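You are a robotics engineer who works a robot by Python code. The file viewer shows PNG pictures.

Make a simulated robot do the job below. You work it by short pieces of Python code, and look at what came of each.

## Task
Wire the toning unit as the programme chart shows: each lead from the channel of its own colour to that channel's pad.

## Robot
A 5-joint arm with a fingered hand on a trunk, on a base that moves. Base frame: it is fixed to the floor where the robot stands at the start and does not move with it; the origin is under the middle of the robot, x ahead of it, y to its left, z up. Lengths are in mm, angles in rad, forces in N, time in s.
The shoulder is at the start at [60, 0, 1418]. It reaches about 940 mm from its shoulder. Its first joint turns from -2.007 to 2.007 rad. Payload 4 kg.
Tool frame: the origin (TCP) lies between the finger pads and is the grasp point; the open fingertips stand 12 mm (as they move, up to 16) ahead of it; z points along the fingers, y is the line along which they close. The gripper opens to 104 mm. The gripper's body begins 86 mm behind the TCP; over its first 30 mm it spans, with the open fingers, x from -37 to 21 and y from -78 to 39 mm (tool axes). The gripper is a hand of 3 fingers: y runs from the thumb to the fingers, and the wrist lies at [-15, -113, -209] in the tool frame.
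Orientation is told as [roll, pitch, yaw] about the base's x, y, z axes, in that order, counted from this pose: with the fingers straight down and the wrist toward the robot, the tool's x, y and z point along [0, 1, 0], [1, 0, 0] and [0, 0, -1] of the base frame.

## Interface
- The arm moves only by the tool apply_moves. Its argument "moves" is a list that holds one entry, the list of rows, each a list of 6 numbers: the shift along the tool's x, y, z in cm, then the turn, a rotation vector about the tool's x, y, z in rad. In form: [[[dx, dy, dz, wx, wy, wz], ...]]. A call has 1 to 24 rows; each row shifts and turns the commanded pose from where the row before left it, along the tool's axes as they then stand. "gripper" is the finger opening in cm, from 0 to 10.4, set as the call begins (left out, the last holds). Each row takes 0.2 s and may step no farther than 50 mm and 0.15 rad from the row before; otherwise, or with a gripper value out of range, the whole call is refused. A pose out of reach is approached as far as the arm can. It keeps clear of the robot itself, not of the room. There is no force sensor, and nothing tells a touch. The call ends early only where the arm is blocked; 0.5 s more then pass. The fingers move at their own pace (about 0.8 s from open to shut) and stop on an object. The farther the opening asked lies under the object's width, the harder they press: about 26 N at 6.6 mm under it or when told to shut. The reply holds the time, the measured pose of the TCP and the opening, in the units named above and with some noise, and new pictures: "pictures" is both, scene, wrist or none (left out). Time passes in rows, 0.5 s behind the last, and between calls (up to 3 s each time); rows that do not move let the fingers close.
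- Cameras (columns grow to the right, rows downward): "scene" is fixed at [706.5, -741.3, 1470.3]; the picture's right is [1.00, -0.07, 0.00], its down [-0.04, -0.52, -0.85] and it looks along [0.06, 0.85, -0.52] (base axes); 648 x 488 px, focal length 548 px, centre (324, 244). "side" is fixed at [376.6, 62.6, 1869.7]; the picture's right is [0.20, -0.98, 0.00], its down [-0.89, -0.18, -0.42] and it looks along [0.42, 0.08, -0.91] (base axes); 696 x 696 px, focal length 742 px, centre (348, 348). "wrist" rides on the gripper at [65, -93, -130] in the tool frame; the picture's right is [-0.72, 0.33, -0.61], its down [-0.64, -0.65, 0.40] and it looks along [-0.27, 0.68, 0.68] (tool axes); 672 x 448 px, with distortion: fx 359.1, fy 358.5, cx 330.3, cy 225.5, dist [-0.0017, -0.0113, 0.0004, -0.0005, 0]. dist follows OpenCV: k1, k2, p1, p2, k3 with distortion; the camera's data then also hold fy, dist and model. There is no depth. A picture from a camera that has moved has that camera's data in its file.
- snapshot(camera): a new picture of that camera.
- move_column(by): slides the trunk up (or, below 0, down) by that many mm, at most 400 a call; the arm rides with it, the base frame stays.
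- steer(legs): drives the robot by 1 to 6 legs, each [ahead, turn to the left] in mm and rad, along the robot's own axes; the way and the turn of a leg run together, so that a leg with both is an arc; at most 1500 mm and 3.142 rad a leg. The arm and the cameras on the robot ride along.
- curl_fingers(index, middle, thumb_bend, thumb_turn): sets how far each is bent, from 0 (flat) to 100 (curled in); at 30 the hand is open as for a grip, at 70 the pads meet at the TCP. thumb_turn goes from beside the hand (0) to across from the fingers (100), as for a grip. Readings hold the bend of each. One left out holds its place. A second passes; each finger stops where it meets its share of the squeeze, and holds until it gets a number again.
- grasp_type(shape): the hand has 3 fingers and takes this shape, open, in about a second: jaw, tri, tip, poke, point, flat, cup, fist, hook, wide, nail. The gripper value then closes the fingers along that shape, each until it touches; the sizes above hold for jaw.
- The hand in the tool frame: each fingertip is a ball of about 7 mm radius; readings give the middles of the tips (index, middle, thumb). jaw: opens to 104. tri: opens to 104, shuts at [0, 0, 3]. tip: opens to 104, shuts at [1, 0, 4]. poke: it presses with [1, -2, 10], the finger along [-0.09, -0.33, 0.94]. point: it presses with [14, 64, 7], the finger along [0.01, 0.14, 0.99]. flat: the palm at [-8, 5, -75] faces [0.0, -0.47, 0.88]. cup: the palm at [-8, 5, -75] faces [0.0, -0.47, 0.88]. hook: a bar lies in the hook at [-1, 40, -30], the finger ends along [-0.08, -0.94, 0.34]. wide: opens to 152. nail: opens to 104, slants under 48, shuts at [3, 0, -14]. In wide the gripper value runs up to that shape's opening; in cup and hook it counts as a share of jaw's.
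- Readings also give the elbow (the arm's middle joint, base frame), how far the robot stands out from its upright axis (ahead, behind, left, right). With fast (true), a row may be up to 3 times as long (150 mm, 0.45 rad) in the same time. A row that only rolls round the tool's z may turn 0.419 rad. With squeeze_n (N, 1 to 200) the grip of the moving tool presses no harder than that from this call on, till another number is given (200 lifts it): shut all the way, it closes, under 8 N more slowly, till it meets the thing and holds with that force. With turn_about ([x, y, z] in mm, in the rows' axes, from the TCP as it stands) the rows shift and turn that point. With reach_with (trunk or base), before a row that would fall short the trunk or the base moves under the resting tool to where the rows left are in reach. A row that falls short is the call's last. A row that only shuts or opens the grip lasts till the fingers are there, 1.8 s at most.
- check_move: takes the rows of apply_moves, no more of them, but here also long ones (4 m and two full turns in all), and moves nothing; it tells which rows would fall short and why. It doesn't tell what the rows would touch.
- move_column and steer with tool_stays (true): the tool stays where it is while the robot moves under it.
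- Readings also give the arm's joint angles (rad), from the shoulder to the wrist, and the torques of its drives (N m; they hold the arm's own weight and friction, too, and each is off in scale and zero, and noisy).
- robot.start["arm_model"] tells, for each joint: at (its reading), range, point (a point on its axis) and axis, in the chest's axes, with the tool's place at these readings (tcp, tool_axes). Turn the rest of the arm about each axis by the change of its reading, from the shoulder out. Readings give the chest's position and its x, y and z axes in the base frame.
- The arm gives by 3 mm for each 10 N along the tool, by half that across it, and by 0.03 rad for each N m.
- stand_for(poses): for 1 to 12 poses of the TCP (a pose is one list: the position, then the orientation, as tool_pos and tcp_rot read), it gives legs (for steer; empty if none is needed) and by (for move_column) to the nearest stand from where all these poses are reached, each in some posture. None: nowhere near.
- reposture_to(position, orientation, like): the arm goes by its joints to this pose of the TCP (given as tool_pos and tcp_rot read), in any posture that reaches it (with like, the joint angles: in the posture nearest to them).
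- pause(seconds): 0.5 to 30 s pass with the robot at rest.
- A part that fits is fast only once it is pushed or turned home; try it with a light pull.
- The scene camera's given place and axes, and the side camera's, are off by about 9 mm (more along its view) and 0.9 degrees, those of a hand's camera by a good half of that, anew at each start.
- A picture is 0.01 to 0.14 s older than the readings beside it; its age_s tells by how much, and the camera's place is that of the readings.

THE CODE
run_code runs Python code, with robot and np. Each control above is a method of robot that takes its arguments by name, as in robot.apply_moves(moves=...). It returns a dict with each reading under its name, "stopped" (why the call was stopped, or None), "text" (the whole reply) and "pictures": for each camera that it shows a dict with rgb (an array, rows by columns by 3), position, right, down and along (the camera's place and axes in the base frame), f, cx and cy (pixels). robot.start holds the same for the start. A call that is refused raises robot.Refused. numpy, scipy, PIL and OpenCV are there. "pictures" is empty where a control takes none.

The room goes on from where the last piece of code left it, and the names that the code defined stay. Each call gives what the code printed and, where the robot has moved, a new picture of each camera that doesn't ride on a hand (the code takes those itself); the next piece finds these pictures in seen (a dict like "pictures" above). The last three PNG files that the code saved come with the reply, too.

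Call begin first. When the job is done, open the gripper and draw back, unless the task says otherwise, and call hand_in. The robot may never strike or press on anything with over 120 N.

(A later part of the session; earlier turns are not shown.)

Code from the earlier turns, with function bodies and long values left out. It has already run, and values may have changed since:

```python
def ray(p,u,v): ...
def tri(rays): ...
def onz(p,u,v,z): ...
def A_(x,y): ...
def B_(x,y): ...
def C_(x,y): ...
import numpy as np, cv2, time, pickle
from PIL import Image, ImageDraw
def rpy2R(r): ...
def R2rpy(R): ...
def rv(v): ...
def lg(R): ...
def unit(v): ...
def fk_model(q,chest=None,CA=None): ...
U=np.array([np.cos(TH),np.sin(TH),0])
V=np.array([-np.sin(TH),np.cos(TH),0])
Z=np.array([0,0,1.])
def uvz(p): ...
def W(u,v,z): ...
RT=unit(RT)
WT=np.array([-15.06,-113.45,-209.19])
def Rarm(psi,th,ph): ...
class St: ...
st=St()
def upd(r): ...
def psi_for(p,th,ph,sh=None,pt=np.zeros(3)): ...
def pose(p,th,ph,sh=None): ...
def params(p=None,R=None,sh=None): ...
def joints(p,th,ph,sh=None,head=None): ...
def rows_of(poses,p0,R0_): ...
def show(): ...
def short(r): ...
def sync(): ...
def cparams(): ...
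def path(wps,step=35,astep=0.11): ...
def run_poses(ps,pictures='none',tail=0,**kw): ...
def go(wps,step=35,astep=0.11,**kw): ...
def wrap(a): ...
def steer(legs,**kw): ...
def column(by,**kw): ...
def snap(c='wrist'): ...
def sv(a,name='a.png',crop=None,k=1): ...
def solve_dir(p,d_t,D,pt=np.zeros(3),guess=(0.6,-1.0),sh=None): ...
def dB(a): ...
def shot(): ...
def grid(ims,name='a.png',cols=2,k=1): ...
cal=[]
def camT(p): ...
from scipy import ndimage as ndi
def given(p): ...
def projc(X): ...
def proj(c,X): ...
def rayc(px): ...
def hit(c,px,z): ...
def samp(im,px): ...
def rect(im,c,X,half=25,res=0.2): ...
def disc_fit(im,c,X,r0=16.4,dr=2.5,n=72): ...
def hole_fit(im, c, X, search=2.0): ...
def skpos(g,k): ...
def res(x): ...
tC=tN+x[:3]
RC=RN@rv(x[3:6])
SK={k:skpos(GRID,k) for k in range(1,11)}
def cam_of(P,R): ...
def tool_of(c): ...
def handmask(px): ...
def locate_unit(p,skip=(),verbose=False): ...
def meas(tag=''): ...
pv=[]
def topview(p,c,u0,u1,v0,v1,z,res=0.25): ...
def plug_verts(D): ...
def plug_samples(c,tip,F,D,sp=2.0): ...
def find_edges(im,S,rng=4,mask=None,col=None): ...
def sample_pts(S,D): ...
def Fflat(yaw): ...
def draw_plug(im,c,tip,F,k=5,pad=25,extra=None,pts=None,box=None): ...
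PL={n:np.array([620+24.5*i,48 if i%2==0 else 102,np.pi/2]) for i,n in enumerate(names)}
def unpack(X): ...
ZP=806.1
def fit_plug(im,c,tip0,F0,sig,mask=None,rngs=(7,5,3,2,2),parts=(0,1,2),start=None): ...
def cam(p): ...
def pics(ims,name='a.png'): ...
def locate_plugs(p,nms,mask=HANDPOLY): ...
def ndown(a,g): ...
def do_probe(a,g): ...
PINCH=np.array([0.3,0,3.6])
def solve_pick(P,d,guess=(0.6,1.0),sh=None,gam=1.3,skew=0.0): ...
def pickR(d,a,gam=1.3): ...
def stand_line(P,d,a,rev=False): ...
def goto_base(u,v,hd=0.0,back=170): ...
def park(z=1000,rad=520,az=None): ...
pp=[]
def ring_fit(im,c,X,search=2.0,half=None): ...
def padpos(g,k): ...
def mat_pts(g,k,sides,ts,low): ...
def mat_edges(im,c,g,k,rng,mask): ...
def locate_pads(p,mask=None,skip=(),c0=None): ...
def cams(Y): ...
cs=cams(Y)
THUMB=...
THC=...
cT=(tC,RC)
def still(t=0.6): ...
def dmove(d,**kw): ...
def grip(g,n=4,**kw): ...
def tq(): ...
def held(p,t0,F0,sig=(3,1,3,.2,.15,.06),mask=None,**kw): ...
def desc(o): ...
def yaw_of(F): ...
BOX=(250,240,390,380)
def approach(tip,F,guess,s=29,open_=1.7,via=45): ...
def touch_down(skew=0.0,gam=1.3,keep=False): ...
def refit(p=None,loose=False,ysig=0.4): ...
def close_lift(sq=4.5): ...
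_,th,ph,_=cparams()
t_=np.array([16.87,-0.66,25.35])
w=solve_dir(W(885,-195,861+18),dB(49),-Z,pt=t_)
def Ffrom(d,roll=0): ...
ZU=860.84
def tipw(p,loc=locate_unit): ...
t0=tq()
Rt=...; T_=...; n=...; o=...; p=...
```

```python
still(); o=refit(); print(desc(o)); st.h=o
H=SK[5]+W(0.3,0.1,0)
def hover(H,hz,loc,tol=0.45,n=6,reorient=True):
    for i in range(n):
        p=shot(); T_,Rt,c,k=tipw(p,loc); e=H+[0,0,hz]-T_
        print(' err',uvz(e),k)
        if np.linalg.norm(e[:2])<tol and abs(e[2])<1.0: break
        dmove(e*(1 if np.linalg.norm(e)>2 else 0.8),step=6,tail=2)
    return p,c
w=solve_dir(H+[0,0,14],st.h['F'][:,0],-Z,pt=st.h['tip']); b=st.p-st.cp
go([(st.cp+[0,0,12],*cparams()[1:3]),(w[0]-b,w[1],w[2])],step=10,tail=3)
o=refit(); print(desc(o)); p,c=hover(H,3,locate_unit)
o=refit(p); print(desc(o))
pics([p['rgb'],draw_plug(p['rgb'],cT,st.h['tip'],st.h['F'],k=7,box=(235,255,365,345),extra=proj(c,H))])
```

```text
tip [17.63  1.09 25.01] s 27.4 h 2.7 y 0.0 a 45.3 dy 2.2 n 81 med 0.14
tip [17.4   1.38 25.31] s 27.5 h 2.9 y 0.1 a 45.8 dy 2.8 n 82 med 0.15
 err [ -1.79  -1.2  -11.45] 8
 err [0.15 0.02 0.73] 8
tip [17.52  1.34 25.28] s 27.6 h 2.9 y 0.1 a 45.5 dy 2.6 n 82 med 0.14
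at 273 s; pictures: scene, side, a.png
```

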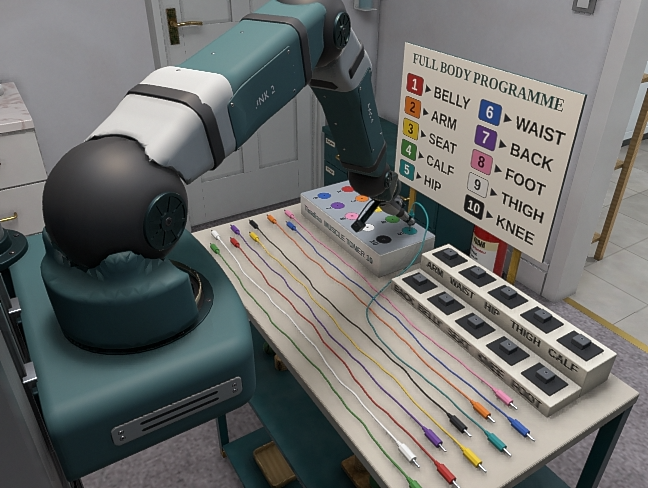

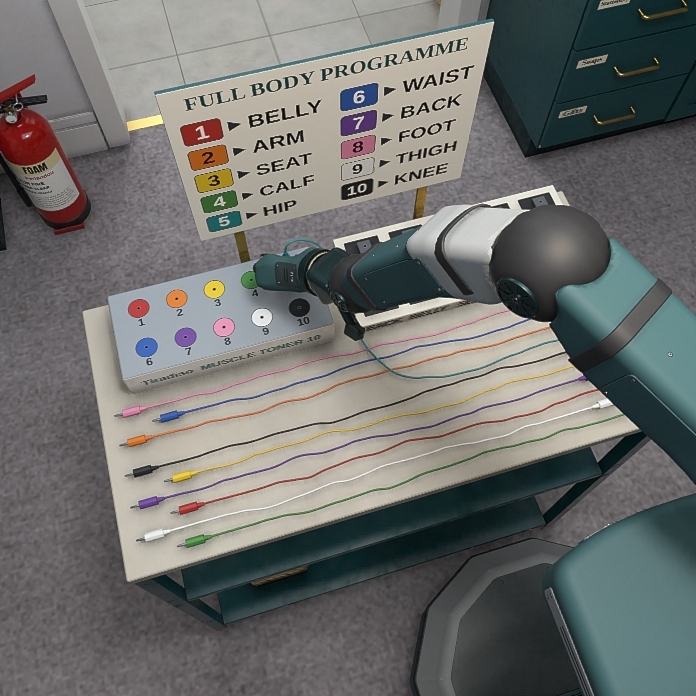

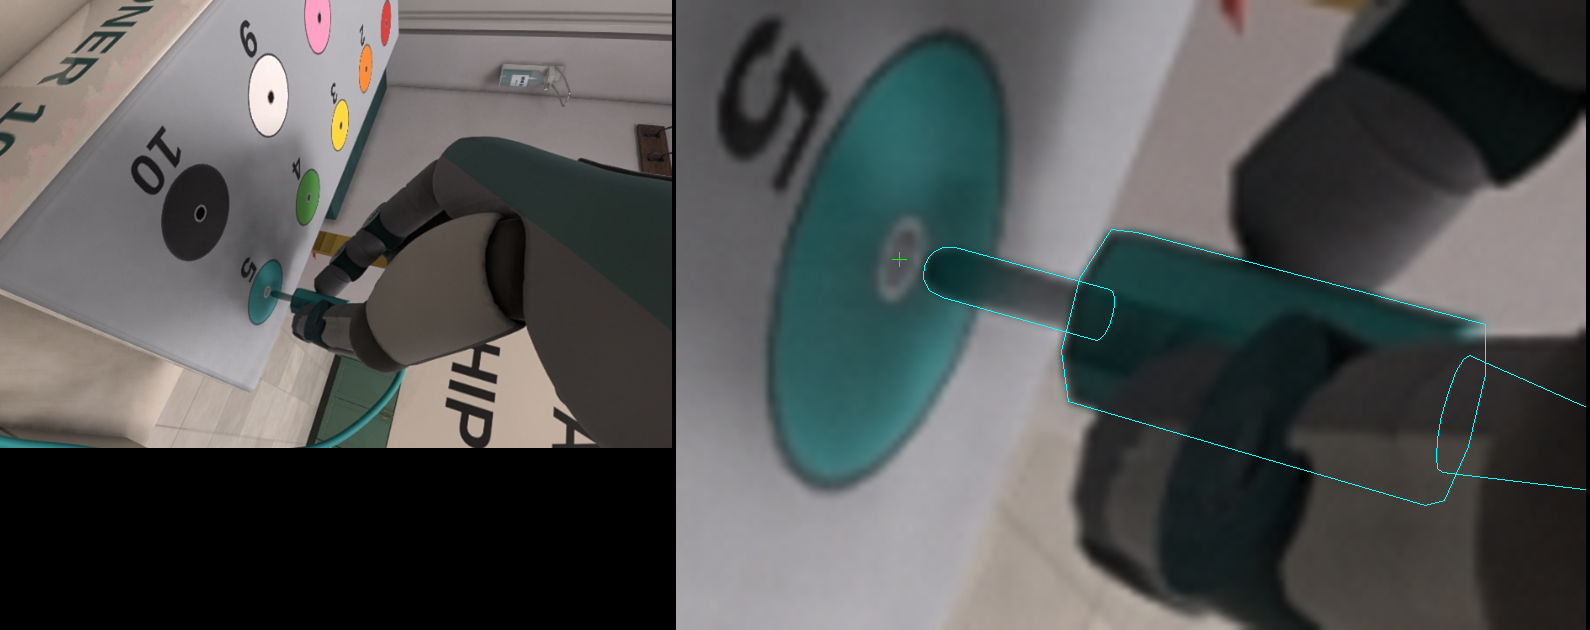

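```python
st.h=o; ims=[]
t0=tq(); e=np.zeros(3)
for i in range(22):
    dmove(np.r_[0.5*e[:2],-1.0],tail=1); p=shot(); T_,Rt,c,n=tipw(p); dt=tq()-t0; e=H-T_
    print(uvz(-e),n,dt,st.r['width'])
    if i%3==2: ims.append(draw_plug(p['rgb'],cT,st.h['tip'],st.h['F'],k=4,box=(245,260,365,340),extra=proj(c,H)))
    if dt[3]>0.6 or e[2]>14.3: break
ims.append(draw_plug(p['rgb'],cT,st.h['tip'],st.h['F'],k=4,box=(245,260,365,340),extra=proj(c,H)))
grid(ims,cols=3)
```

```text
[0.14 0.3  1.35] 8 [ 0.1   0.53 -0.6  -0.07  0.02] 6.8
[0.05 0.08 0.27] 8 [ 0.33  0.37 -0.14 -0.04  0.04] 6.8
[-0.25 -0.42 -0.36] 8 [-0.26  0.13 -0.37  0.08  0.01] 6.8
[-1.02  0.26 -0.53] 8 [ 0.34 -0.06 -0.26  0.08  0.03] 6.8
[-0.81  0.37 -2.01] 8 [-0.03  0.62 -0.21  0.05  0.01] 6.8
[-0.72  0.53 -3.02] 8 [ 0.06  0.9  -0.4   0.11  0.  ] 6.1
[-0.76  0.77 -3.77] 8 [ 0.44  1.4  -0.02  0.28  0.08] 6.1
[-0.34 -0.24 -4.5 ] 8 [0.5  1.86 0.61 0.49 0.09] 6.0
[ 0.01 -0.71 -5.43] 8 [ 0.9  -0.13 -0.14  0.05  0.  ] 6.1
[-0.33 -0.68 -5.83] 8 [ 0.27  0.72 -0.26  0.15  0.07] 6.1
[ 0.11  0.02 -6.59] 8 [0.74 0.93 0.23 0.17 0.02] 5.2
[-0.16  0.82 -8.22] 8 [ 0.09  1.17 -0.44  0.22  0.04] 6.1
[-0.91 -0.06 -9.31] 7 [ 0.99  0.85 -0.37  0.15  0.04] 6.5
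[-0.78 -0.1  -9.42] 8 [0.2  1.86 0.48 0.15 0.05] 5.4
[ -0.86   0.08 -10.49] 7 [0.95 1.4  0.26 0.26 0.06] 5.4
[  0.76   0.2  -11.48] 7 [ 0.76  2.58 -0.22  0.32  0.02] 3.0
[ -0.3    0.05 -12.15] 7 [1.34 2.54 0.43 0.33 0.05] 2.7
[  0.04   0.15 -12.75] 7 [ 0.77  3.05 -0.2   0.39  0.05] 3.1
[  0.34   0.11 -13.1 ] 7 [1.28 2.74 0.45 0.51 0.11] 3.1
[  1.57  -0.49 -17.03] 7 [-0.17  0.32 -0.02  0.12  0.03] 2.9
at 286 s; pictures: scene, side, a.png
```

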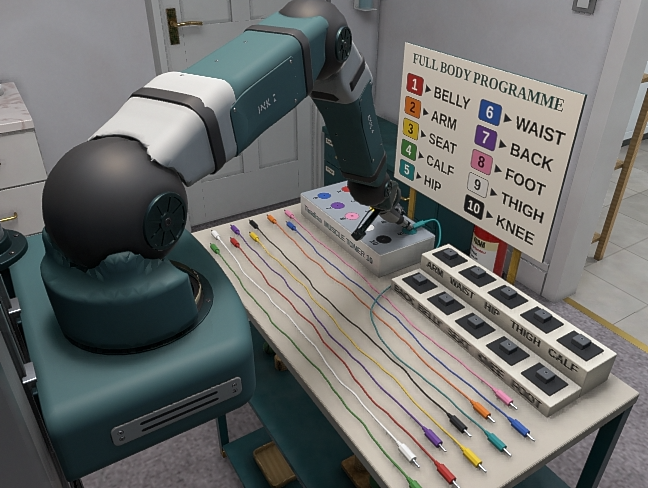

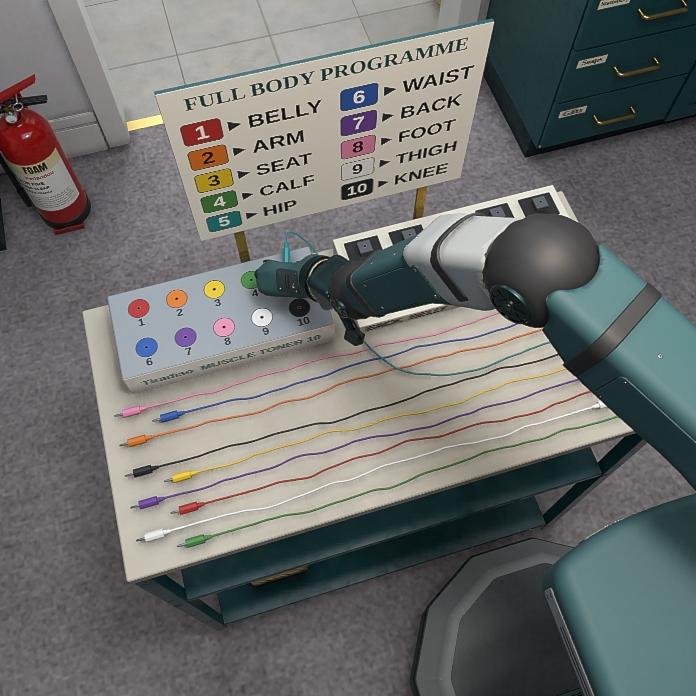

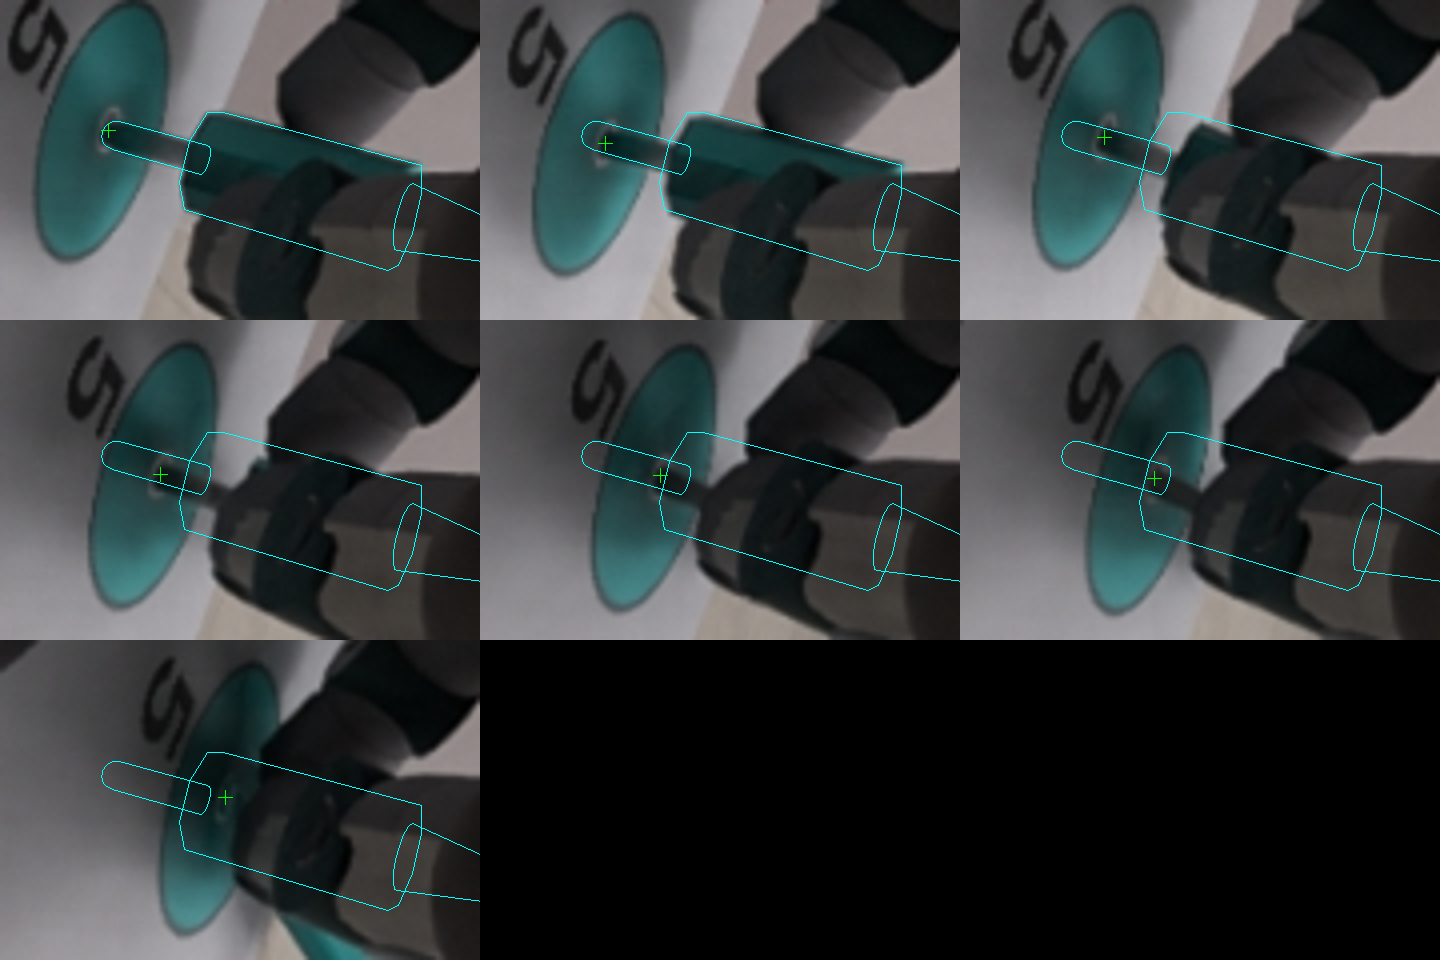

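```python
sv(seen['scene'],'a.png',(360,180,470,270),9); sv(seen['side'],'b.png',(240,210,360,320),8); sv(shot(),'c.png',(200,230,440,448),4); print(st.r['fingertips'])
```

```text
[[1.8, 5.6, 3.5], [-8.6, -3.7, -55.5], [0.5, -3.8, 2.0]]
at 286 s; pictures: a.png, b.png, c.png
```

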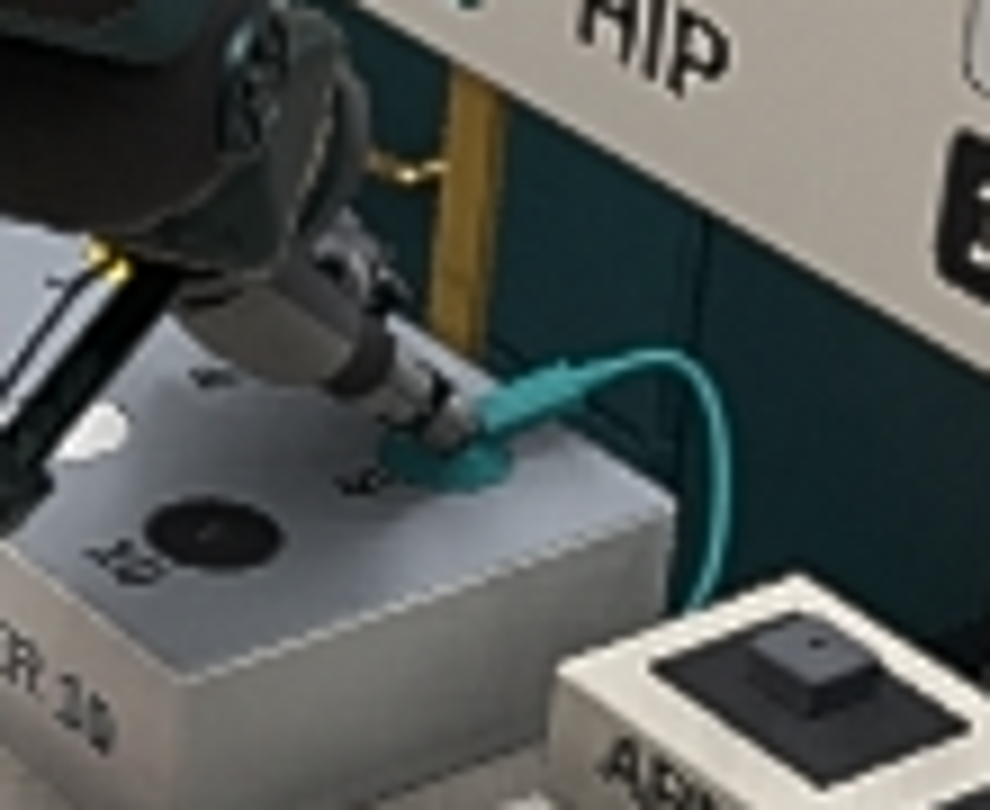

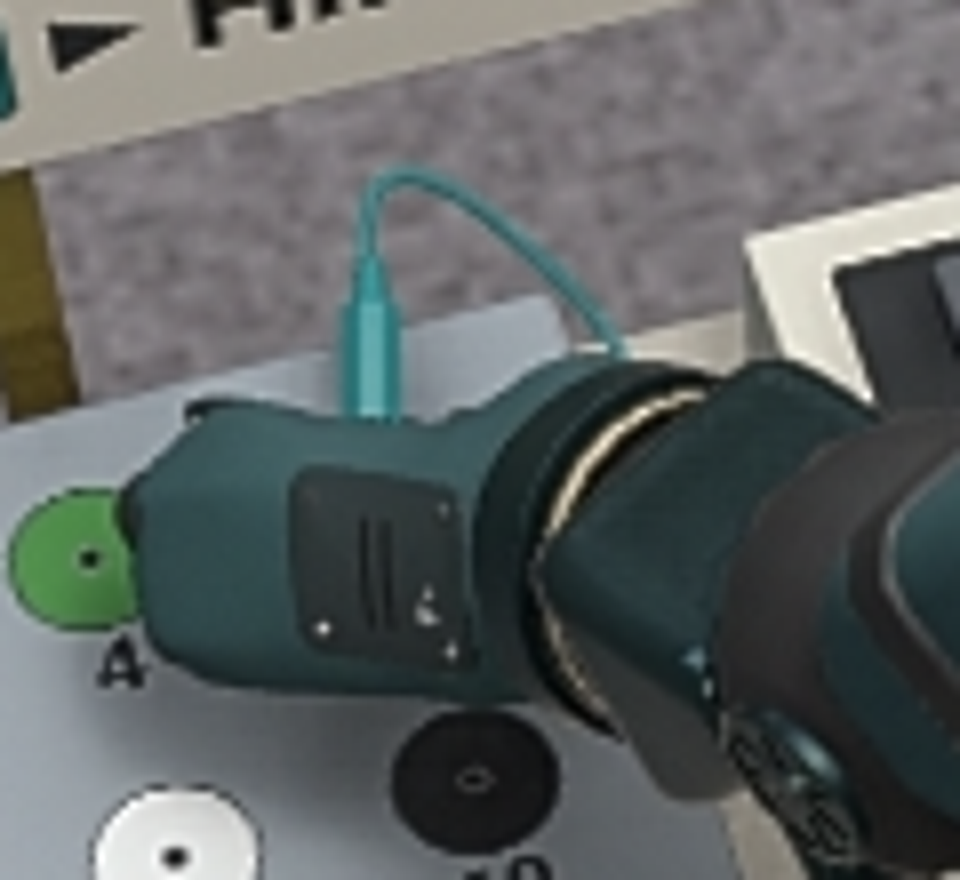

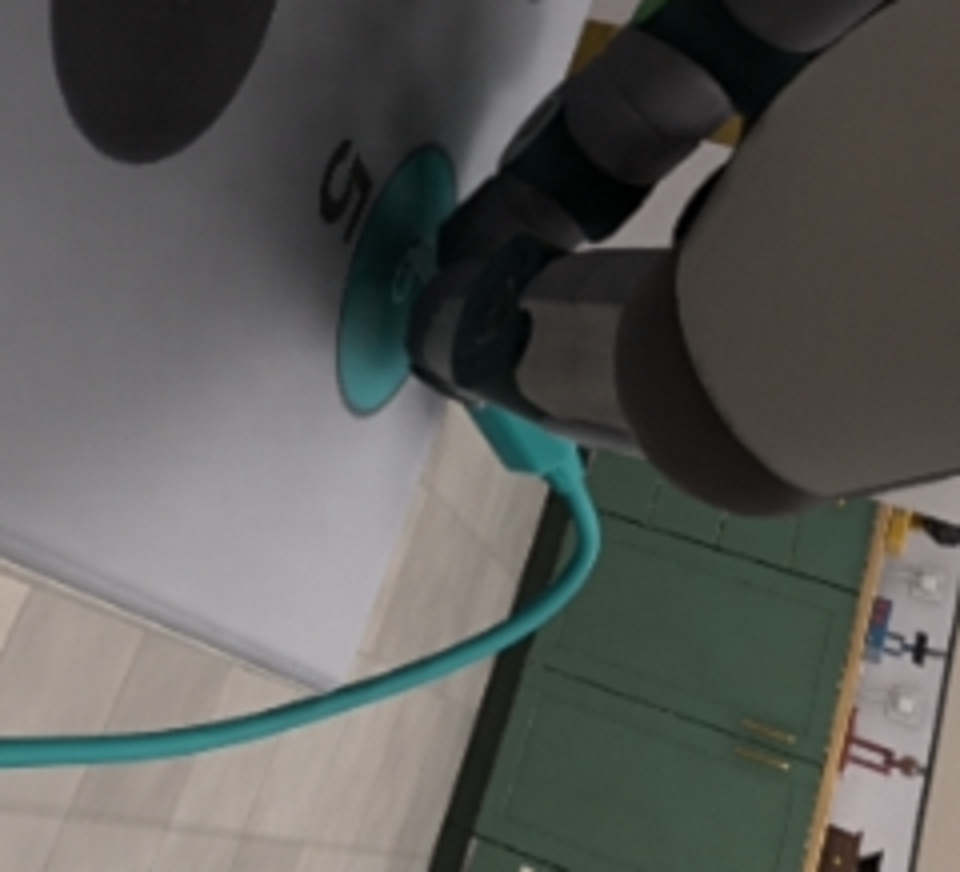

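```python
dmove([0,0,14],step=4); dmove(W(-70,0,12),step=10); dmove(W(-70,20,10),step=10,tail=2)
print(st.r['width'],st.r['fingertips']); p=shot(); sv(p,'a.png',(150,180,450,448),3); sv(snap('scene'),'b.png',(280,140,470,330),5)
```

```text
0.0 [[2.5, 4.8, 4.3], [-9.0, -3.0, -56.2], [0.1, -3.1, 1.3]]
at 291 s; pictures: scene, side, a.png, b.png
```

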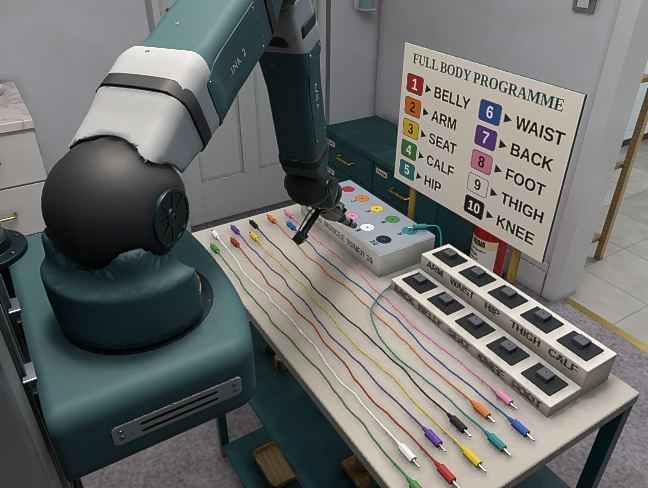

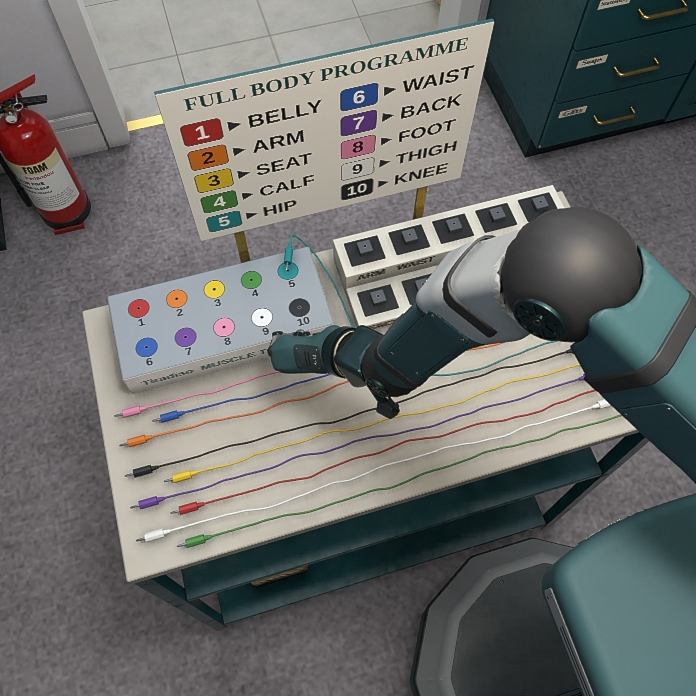

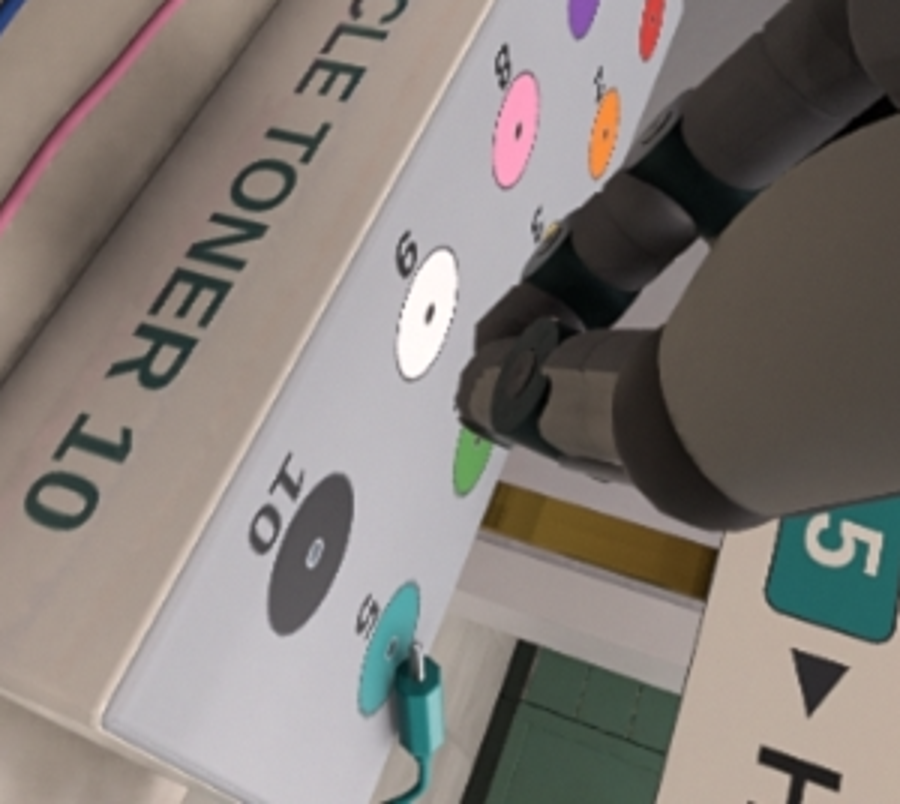

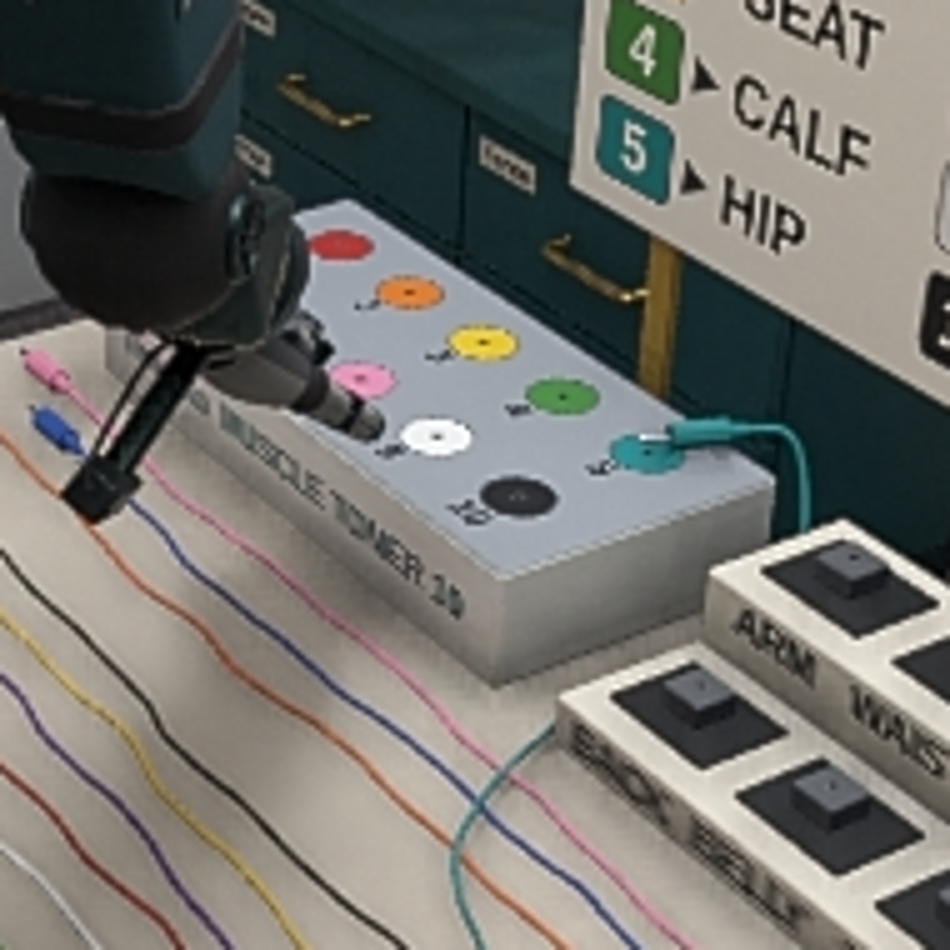

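```python
ZT=800.1
c2=locate_plugs(pv[2],['green','red','purple'])[0]; c8=locate_plugs(cal[8],['green','red','purple','yellow'])[0]
a=topview(pv[2],c2,575,635,-20,140,ZT,0.2); b_=topview(cal[8],c8,575,635,-20,140,ZT,0.2)
c_=topview(pp[6],cs[6],570,630,-750,-590,ZT,0.2)
Image.fromarray(np.vstack([a,b_,c_])).save('a.png')
def edge_u(p,c,vs,u0=590):
    out=[]
    for v in vs:
        us=np.arange(u0-12,u0+12,0.1); I=samp(p['rgb'],proj(c,np.array([W(u,v,ZT) for u in us]))).mean(1); g=ndi.gaussian_filter1d(I,4,order=1); out.append(us[g.argmax()])
    return np.array(out)
print(edge_u(pv[2],c2,[0,40,80,110]),edge_u(cal[8],c8,[0,40,80,110]),edge_u(pp[6],cs[6],[-640,-680,-720],586))
```

```text
[593.2 593.5 593.8 594. ] [593.2 593.1 593.6 593.8] [588.6 588.5 588.4]
at 291 s; pictures: a.png
```

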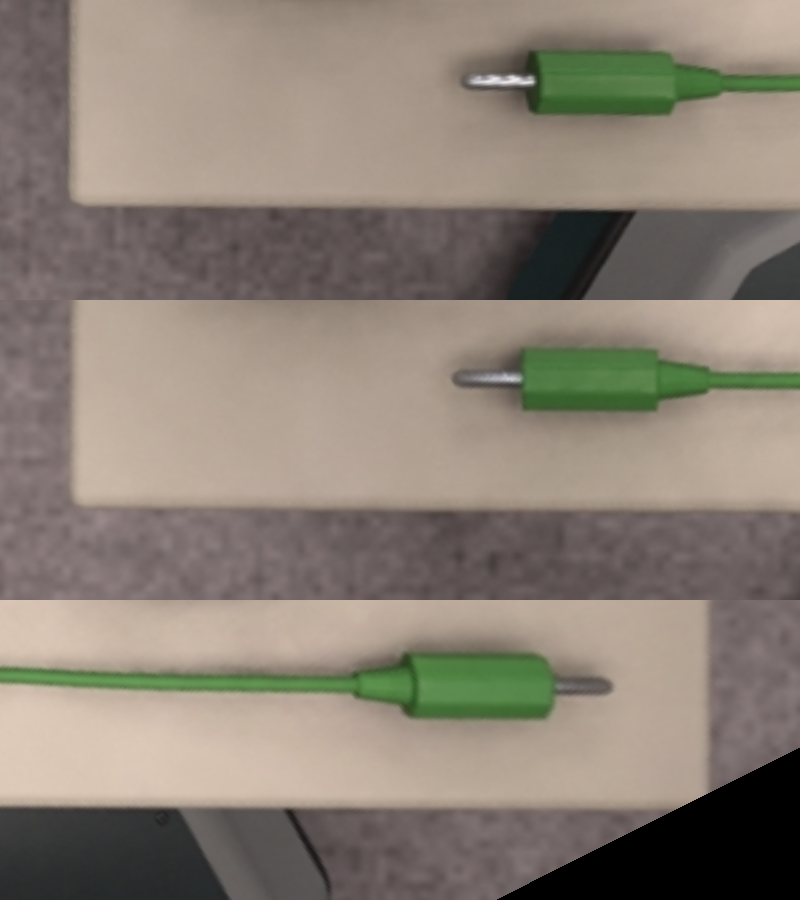

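```python
def edge(v): return 593.2+0.0068*v
DL=unit(V+0.0068*U)
def pickR(d,a,gam=1.3):
    a=np.radians(a); x=d*np.cos(a)+Z*np.sin(a); z=d*np.sin(a)-Z*np.cos(a); R=np.array([x,np.cross(z,x),z]).T
    Ra=rv(d*np.radians(gam))@R
    return Ra if Ra[2,1]*gam<=0 else rv(-d*np.radians(gam))@R
def stand_v(P,d,a,gam=1.3,rev=False,us=338):
    R=pickR(d,a,gam); w=uvz(P+R@(WT-PINCH)); r=uvz(R@RT); return w[1]-(w[0]-us)*r[1]/r[0]
PS=W(edge(20)+4.5,20,ZP); vv=stand_v(PS,DL,48,-11,us=270); print(vv)
grip(1.7,3,squeeze_n=8); dmove(W(-40,0,40)); park(); goto_base(210,vv,back=100)
tip=W(*PL['green'][:2],ZP); F=Fflat(PL['green'][2])
print(solve_pick(PS,DL,gam=-11)[1],solve_pick(tip-29*F[:,0],F[:,0])[1])
go([(W(620,-60,920),0.6,1.0)])
if approach(tip,F,(0.6,1.0)) and touch_down(): print(close_lift())
pics(st.ims)
```

```text
-308.33978420848405
base [ 183.2  -544.35 1249.2 ] head -0.4 []
base [ 103.04 -311.9  1248.3 ] head -71.2 []
base [ 102.96 -311.63 1248.3 ] head 4.7 []
base [ 210.86 -301.9  1247.4 ] head 4.8 []
46.1104897790109 34.93603601458975
a 34.8 [42.01 50.18]
seen [-0.4   0.04 -0.    0.22  0.   -0.01] 90 0.42
a 35.6 left [-0.78 -1.19 -4.84] 87 0.22
touch [np.float64(0.11), np.float64(0.16), np.float64(0.12), np.float64(0.63)] z 809.8 tip [21.19 -0.04 22.8 ] s 28.2 h 3.3 y 0.1 a 35.9 dy -0.2 n 101 med 0.15
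shut 4.0 [[1.1, 9.8, 5.5], [-7.8, -3.1, -56.4], [-0.1, -13.5, 2.4]] [ -1.1  -14.82  -0.16  -0.29  -0.22]
lift 0.0 [[1.5, 5.5, 3.8], [-7.8, -4.0, -46.5], [-0.2, -7.0, 3.3]] tip [14.26 -2.57 28.32] s 28.4 h 2.5 y -0.1 a 55.5 dy -4.9 n 35 med 0.73
False
at 322 s; pictures: scene, side, a.png
```

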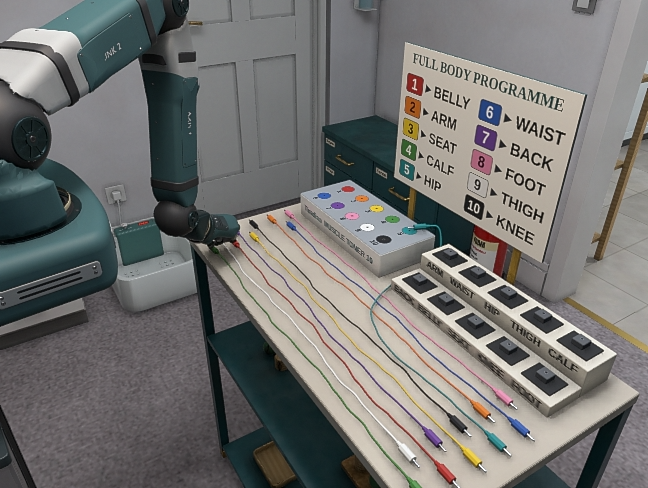

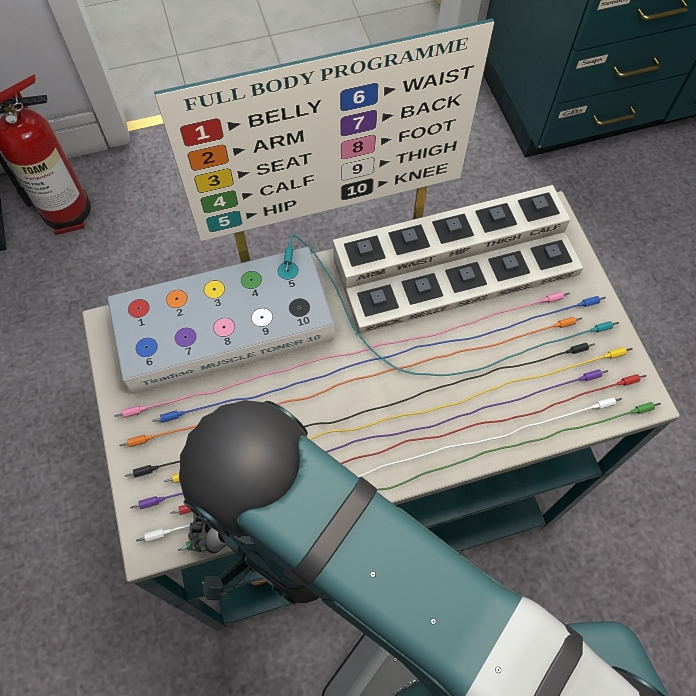

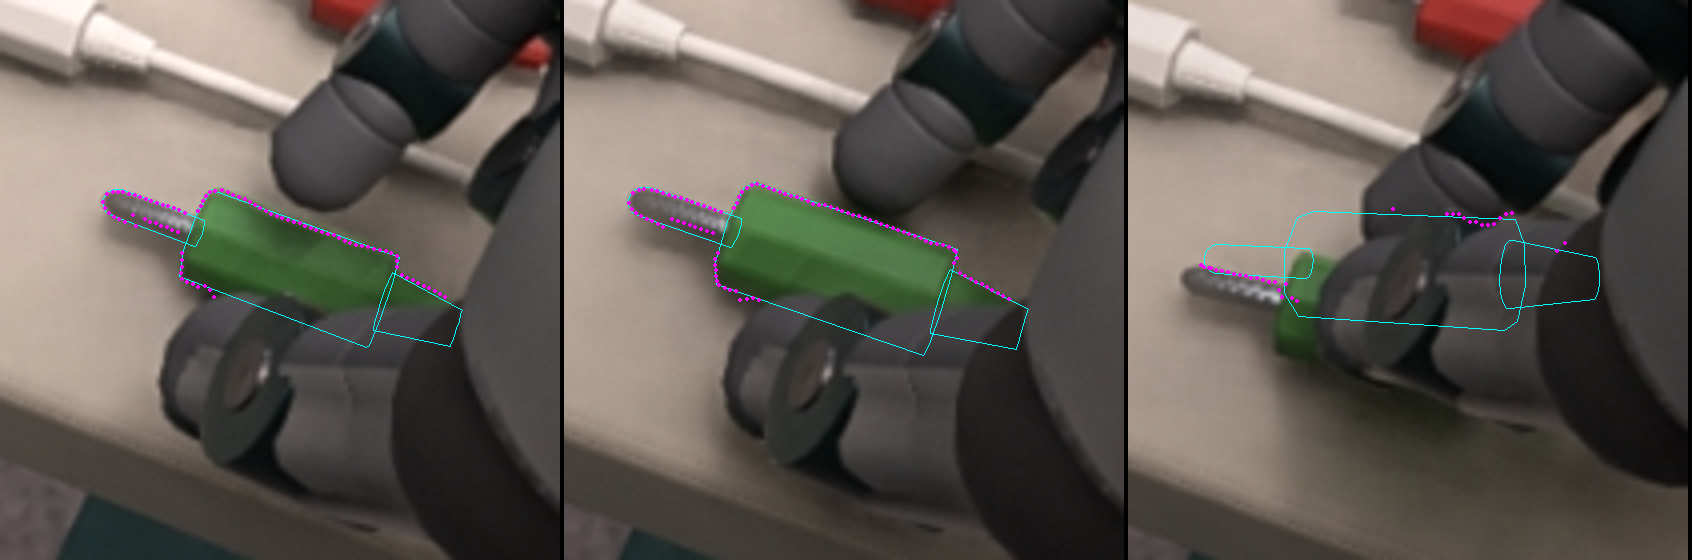

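```python
grip(1.7,5,squeeze_n=8); k=st.pk
if approach(k['tip'],k['F'],k['w'][1:],via=18) and touch_down():
    k=st.pk; P=k['tip']-28*k['F'][:,0]; print(uvz(P),np.degrees(yaw_of(k['F'])))
    dmove([0,0,2.0],tail=1); grip(1.3,5)
    pu=uvz(P); dmove(W(edge(pu[1])+7-pu[0],0,0),step=3,tail=2)
    p=shot(); c=cam(p); o=fit_plug(p['rgb'],c,k['tip']+W(edge(pu[1])+7-pu[0],0,0),k['F'],[4,4,.1,.05,.01,.15],THC,rngs=(9,6,4,2,2))
    print(uvz(o['tip']-28*o['F'][:,0]),np.degrees(yaw_of(o['F'])),o['med'],edge_u(p,c,[60,80,100]),st.r['fingertips'])
    st.ims.append(draw_plug(p['rgb'],c,o['tip'],o['F'],k=4,box=BOX,pts=o['pts']))
pics(st.ims)
```

```text
a 35.2 [41.78 50.56]
seen [-0.14  1.09  0.03  0.24  0.01  0.1 ] 88 0.4
a 28.1 left [-1.01 -0.39 -5.67] 89 0.27
touch [np.float64(0.33), np.float64(0.52)] z 808.7 tip [24.26 -0.39 20.35] s 29.0 h 3.3 y -0.2 a 28.4 dy -0.4 n 103 med 0.20
[617.03  20.85 805.66] 95.4551388598869
[601.52  20.7  805.66] 97.09234749561959 0.20552634047222973 [591.8 583.6 592. ] [[0.9, 12.3, 5.0], [-9.4, -3.9, -47.4], [-0.5, -13.4, 3.0]]
at 334 s; pictures: scene, side, a.png
```

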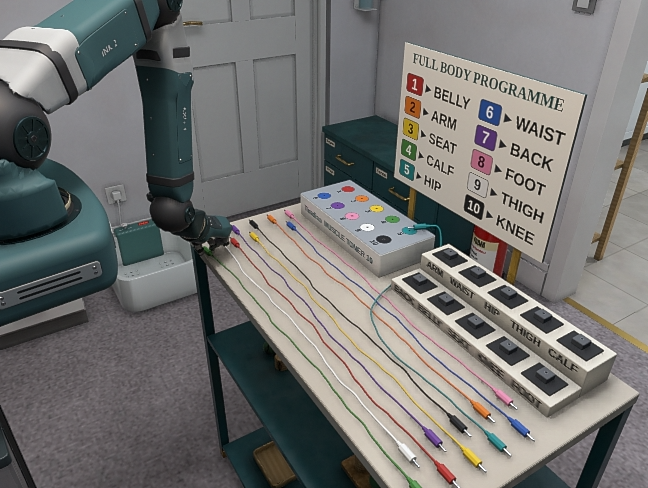

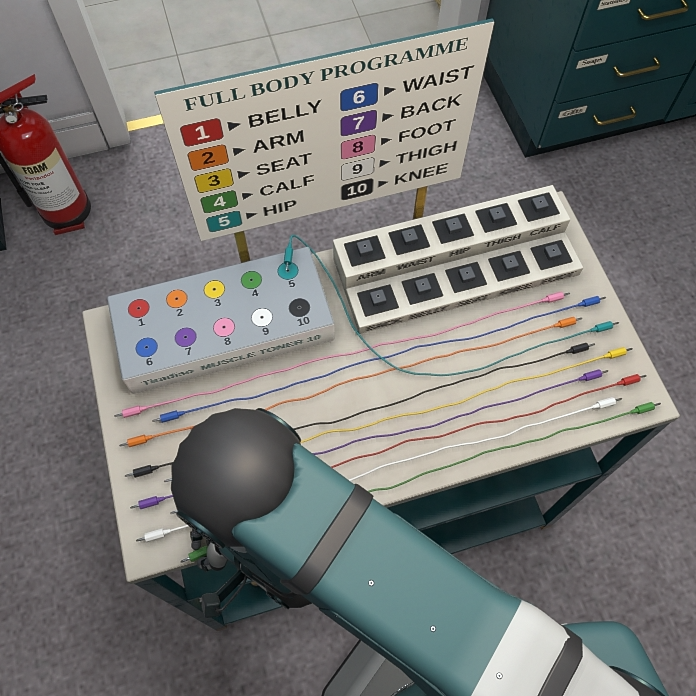

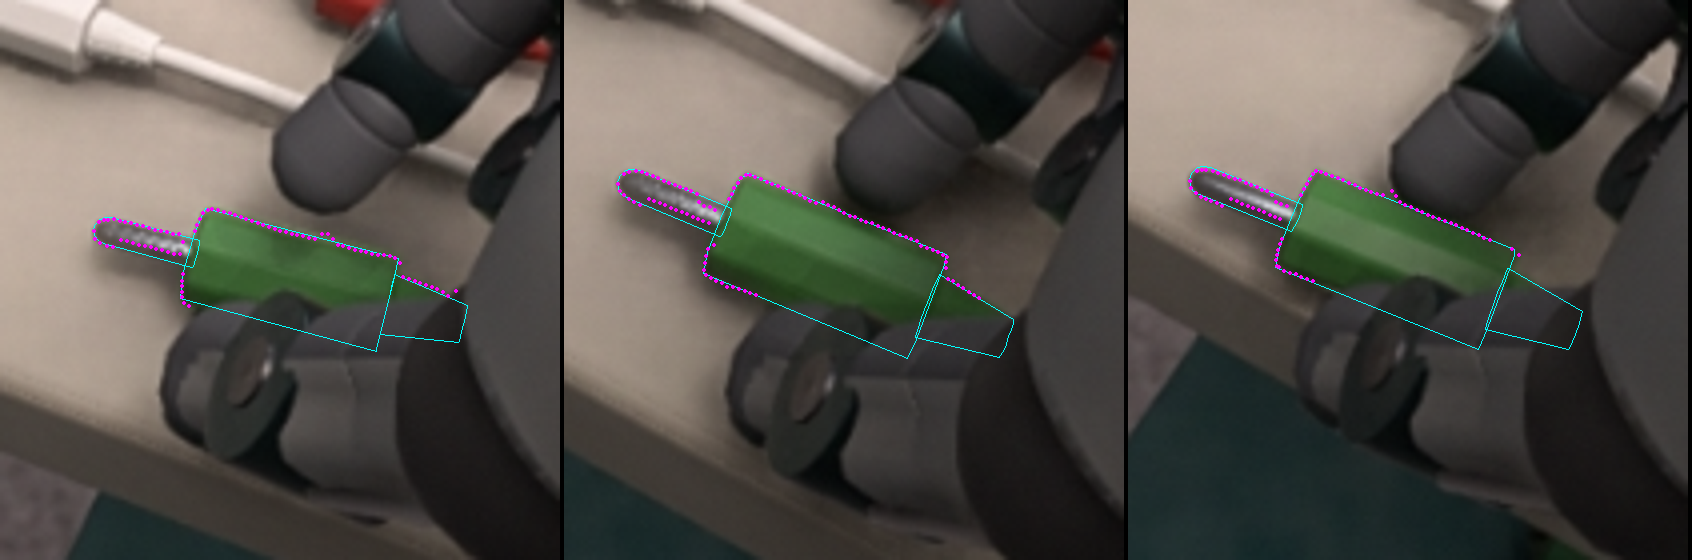

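```python
dmove(W(-2.5,0,0),tail=2); grip(1.6,5)
p=shot(); c=cam(p); o=fit_plug(p['rgb'],c,o['tip']+W(-2.5,0,0),o['F'],[4,4,.1,.05,.01,.15],THUMB,rngs=(7,4,2,2))
tip,F=o['tip'],Fflat(yaw_of(o['F'])); P=tip-28*F[:,0]; print(uvz(P),np.degrees(yaw_of(F)),o['med'],edge_u(p,c,[60,80,100]))
ims=[draw_plug(p['rgb'],c,tip,F,k=4,box=BOX)]
b=p['tp']-st.cp; gam=-12
# index tip centre stays about 7.8 over the table
Pz=P*[1,1,0]+[0,0,ZT+7.8+0.4+15*np.sin(np.radians(gam))]
w,a=solve_pick(Pz,F[:,0],cparams()[1:3],gam=gam); print(a,Pz[2]-ZP)
dmove([0,0,2]); go([(w[0]-b+[0,0,3],w[1],w[2])],astep=0.05,tail=2); t0=tq()
for i in range(8):
    dmove([0,0,-0.8],tail=1); dt=tq()-t0; print(dt,(st.p+st.R@PINCH)[2]-ZP)
    if dt[3]>0.4: break
p=shot(); c=cam(p); o=fit_plug(p['rgb'],c,tip,F,[4,4,.1,.05,.01,.15],THUMB,rngs=(7,4,2,2)); ims.append(draw_plug(p['rgb'],c,o['tip'],o['F'],k=4,box=BOX))
st.h=dict(tip=p['tR'].T@(o['tip']-p['tp']),F=p['tR'].T@o['F'],n=o['n'],med=o['med']); print(desc(st.h))
grip(0,8,squeeze_n=5); print(st.r['width'],st.r['fingertips']); p=shot(); ims.append(draw_plug(p['rgb'],cT,st.h['tip'],st.h['F'],k=4,box=BOX))
pics(ims)
```

```text
[599.15  20.23 805.53] 99.18953547318807 0.11717972848266087 [590.9 582.4 591.2]
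32.387099907494765 -0.9186753622664128
[-0.14  0.44  0.24 -0.12 -0.04] 0.8827754908645602
[-0.58 -0.07  0.41 -0.03 -0.02] 0.8827754908645602
[-0.95  0.55  0.57  0.   -0.02] -1.4172245091353943
[-0.49  1.71  0.32  0.37 -0.08] -1.6117531831523593
[ 0.07  3.31  0.65  1.   -0.24] -0.3111495333117773
tip [24.14  0.27 19.25] s 28.5 h 0.3 y 0.3 a 32.7 dy -0.1 n 104 med 0.15
4.3 [[1.4, 9.9, 5.7], [-8.9, -3.4, -55.7], [1.2, -12.1, 2.6]]
at 342 s; pictures: scene, side, a.png
```

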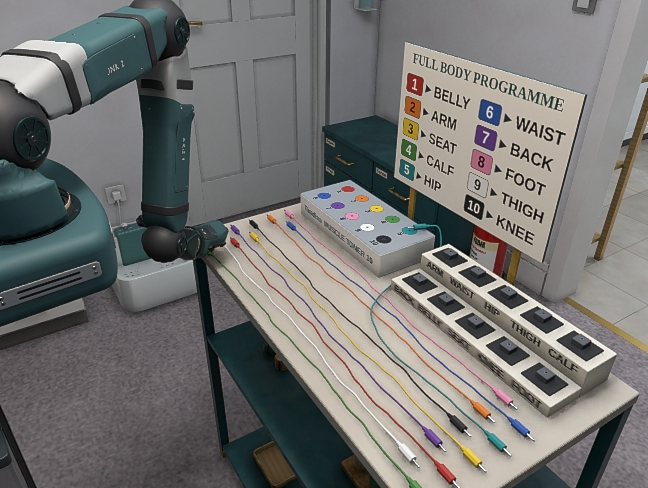

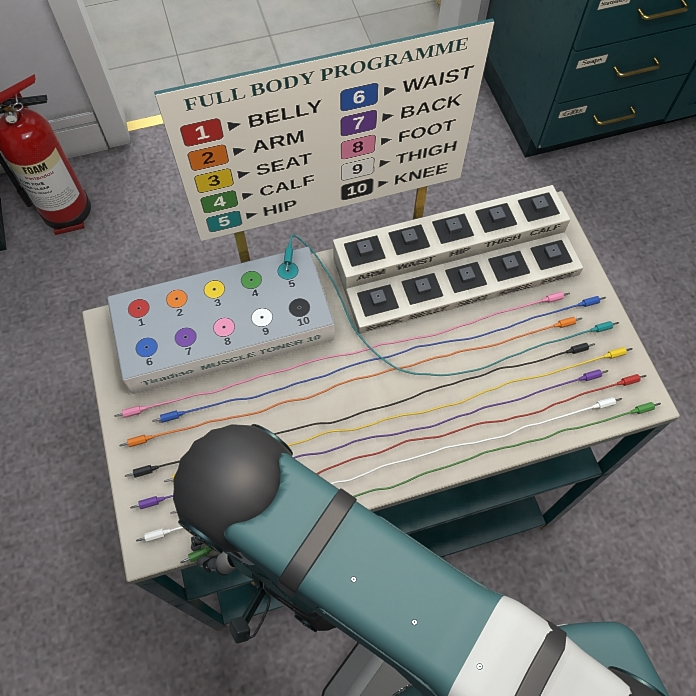

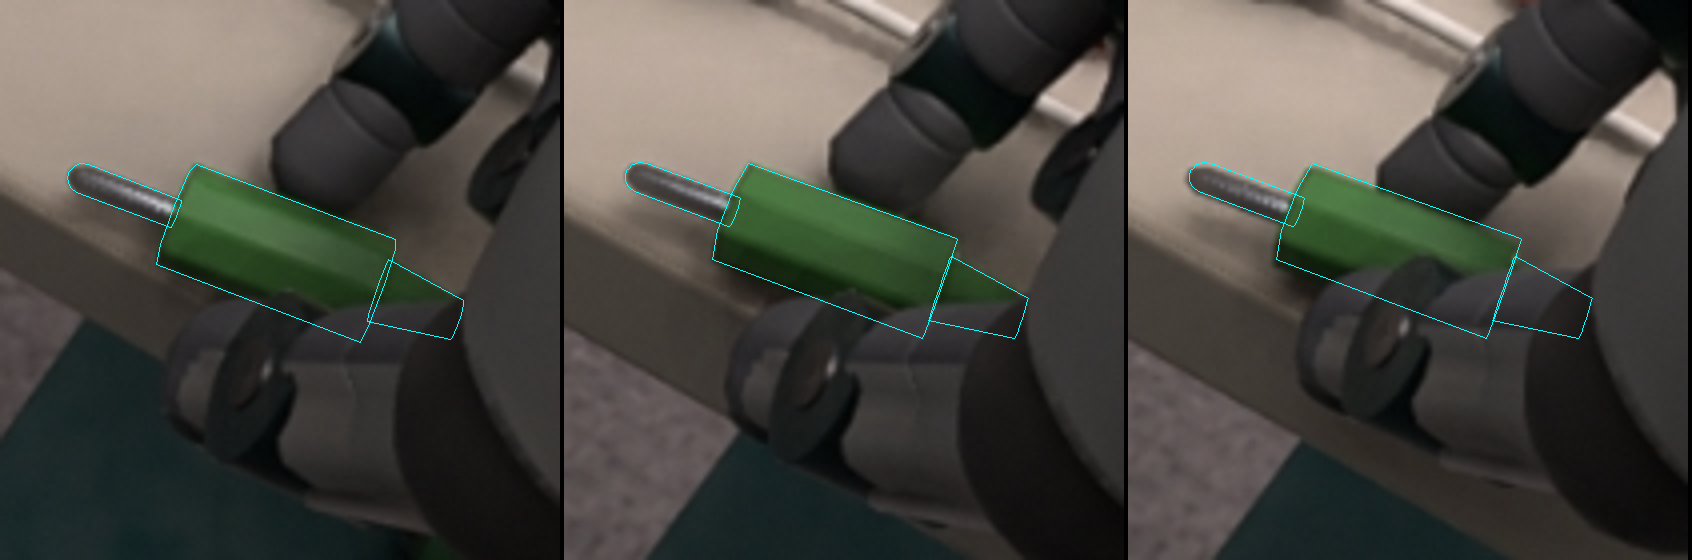

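```python
dmove([0,0,10],step=3); dmove(W(12,0,0),step=4,tail=1); ims=[]
for sq in (5,8,11,14,18,24):
    grip(0,6,squeeze_n=sq); o=refit(); print(sq,st.r['width'],st.r['fingertips'],st.r['bend'],desc(o))
    ims.append(draw_plug(o['img']['rgb'],cT,st.h['tip'],st.h['F'],k=4,box=(255,255,375,355)))
    ft=st.r['fingertips']
    if ft[0][1]-ft[2][1]<17: break
grid(ims,cols=3)
```

```text
5 4.0 [[0.9, 9.5, 4.9], [-7.6, -4.1, -52.2], [0.4, -13.8, 3.1]] [66.0, 97.0, 66.0, 100.0] tip [23.92 -0.82 20.27] s 28.9 h 0.9 y -0.6 a 33.5 dy -0.4 n 92 med 0.11
8 2.7 [[0.9, 9.5, 4.9], [-8.4, -4.2, -53.6], [-0.5, -13.1, 3.6]] [66.0, 98.0, 68.0, 100.0] tip [23.95 -1.7  19.89] s 28.7 h 0.5 y -0.9 a 33.6 dy -1.6 n 91 med 0.17
11 5.6 [[1.4, 7.8, 3.9], [-8.7, -2.5, -55.6], [0.5, -13.6, 3.0]] [67.0, 99.0, 66.0, 100.0] tip [24.26 -0.66 19.35] s 28.7 h -0.0 y -0.8 a 33.3 dy 0.3 n 91 med 0.17
14 5.6 [[1.4, 7.8, 3.9], [-7.3, -2.1, -59.4], [0.0, -13.1, 2.7]] [67.0, 100.0, 66.0, 100.0] tip [23.6  -1.18 19.57] s 28.3 h 0.1 y -0.8 a 34.1 dy -0.8 n 90 med 0.18
18 4.2 [[1.4, 7.8, 3.9], [-7.3, -2.1, -59.4], [0.6, -12.6, 2.9]] [67.0, 100.0, 67.0, 100.0] tip [24.12 -1.08 19.25] s 28.5 h -0.2 y -0.7 a 33.6 dy -0.7 n 91 med 0.18
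24 2.0 [[0.6, 9.1, 4.5], [-7.3, -2.1, -59.4], [1.2, -10.2, 3.2]] [66.0, 100.0, 68.0, 100.0] tip [23.89 -0.38 19.79] s 28.6 h 0.3 y -0.3 a 33.8 dy -0.1 n 92 med 0.13
at 353 s; pictures: scene, side, a.png
```

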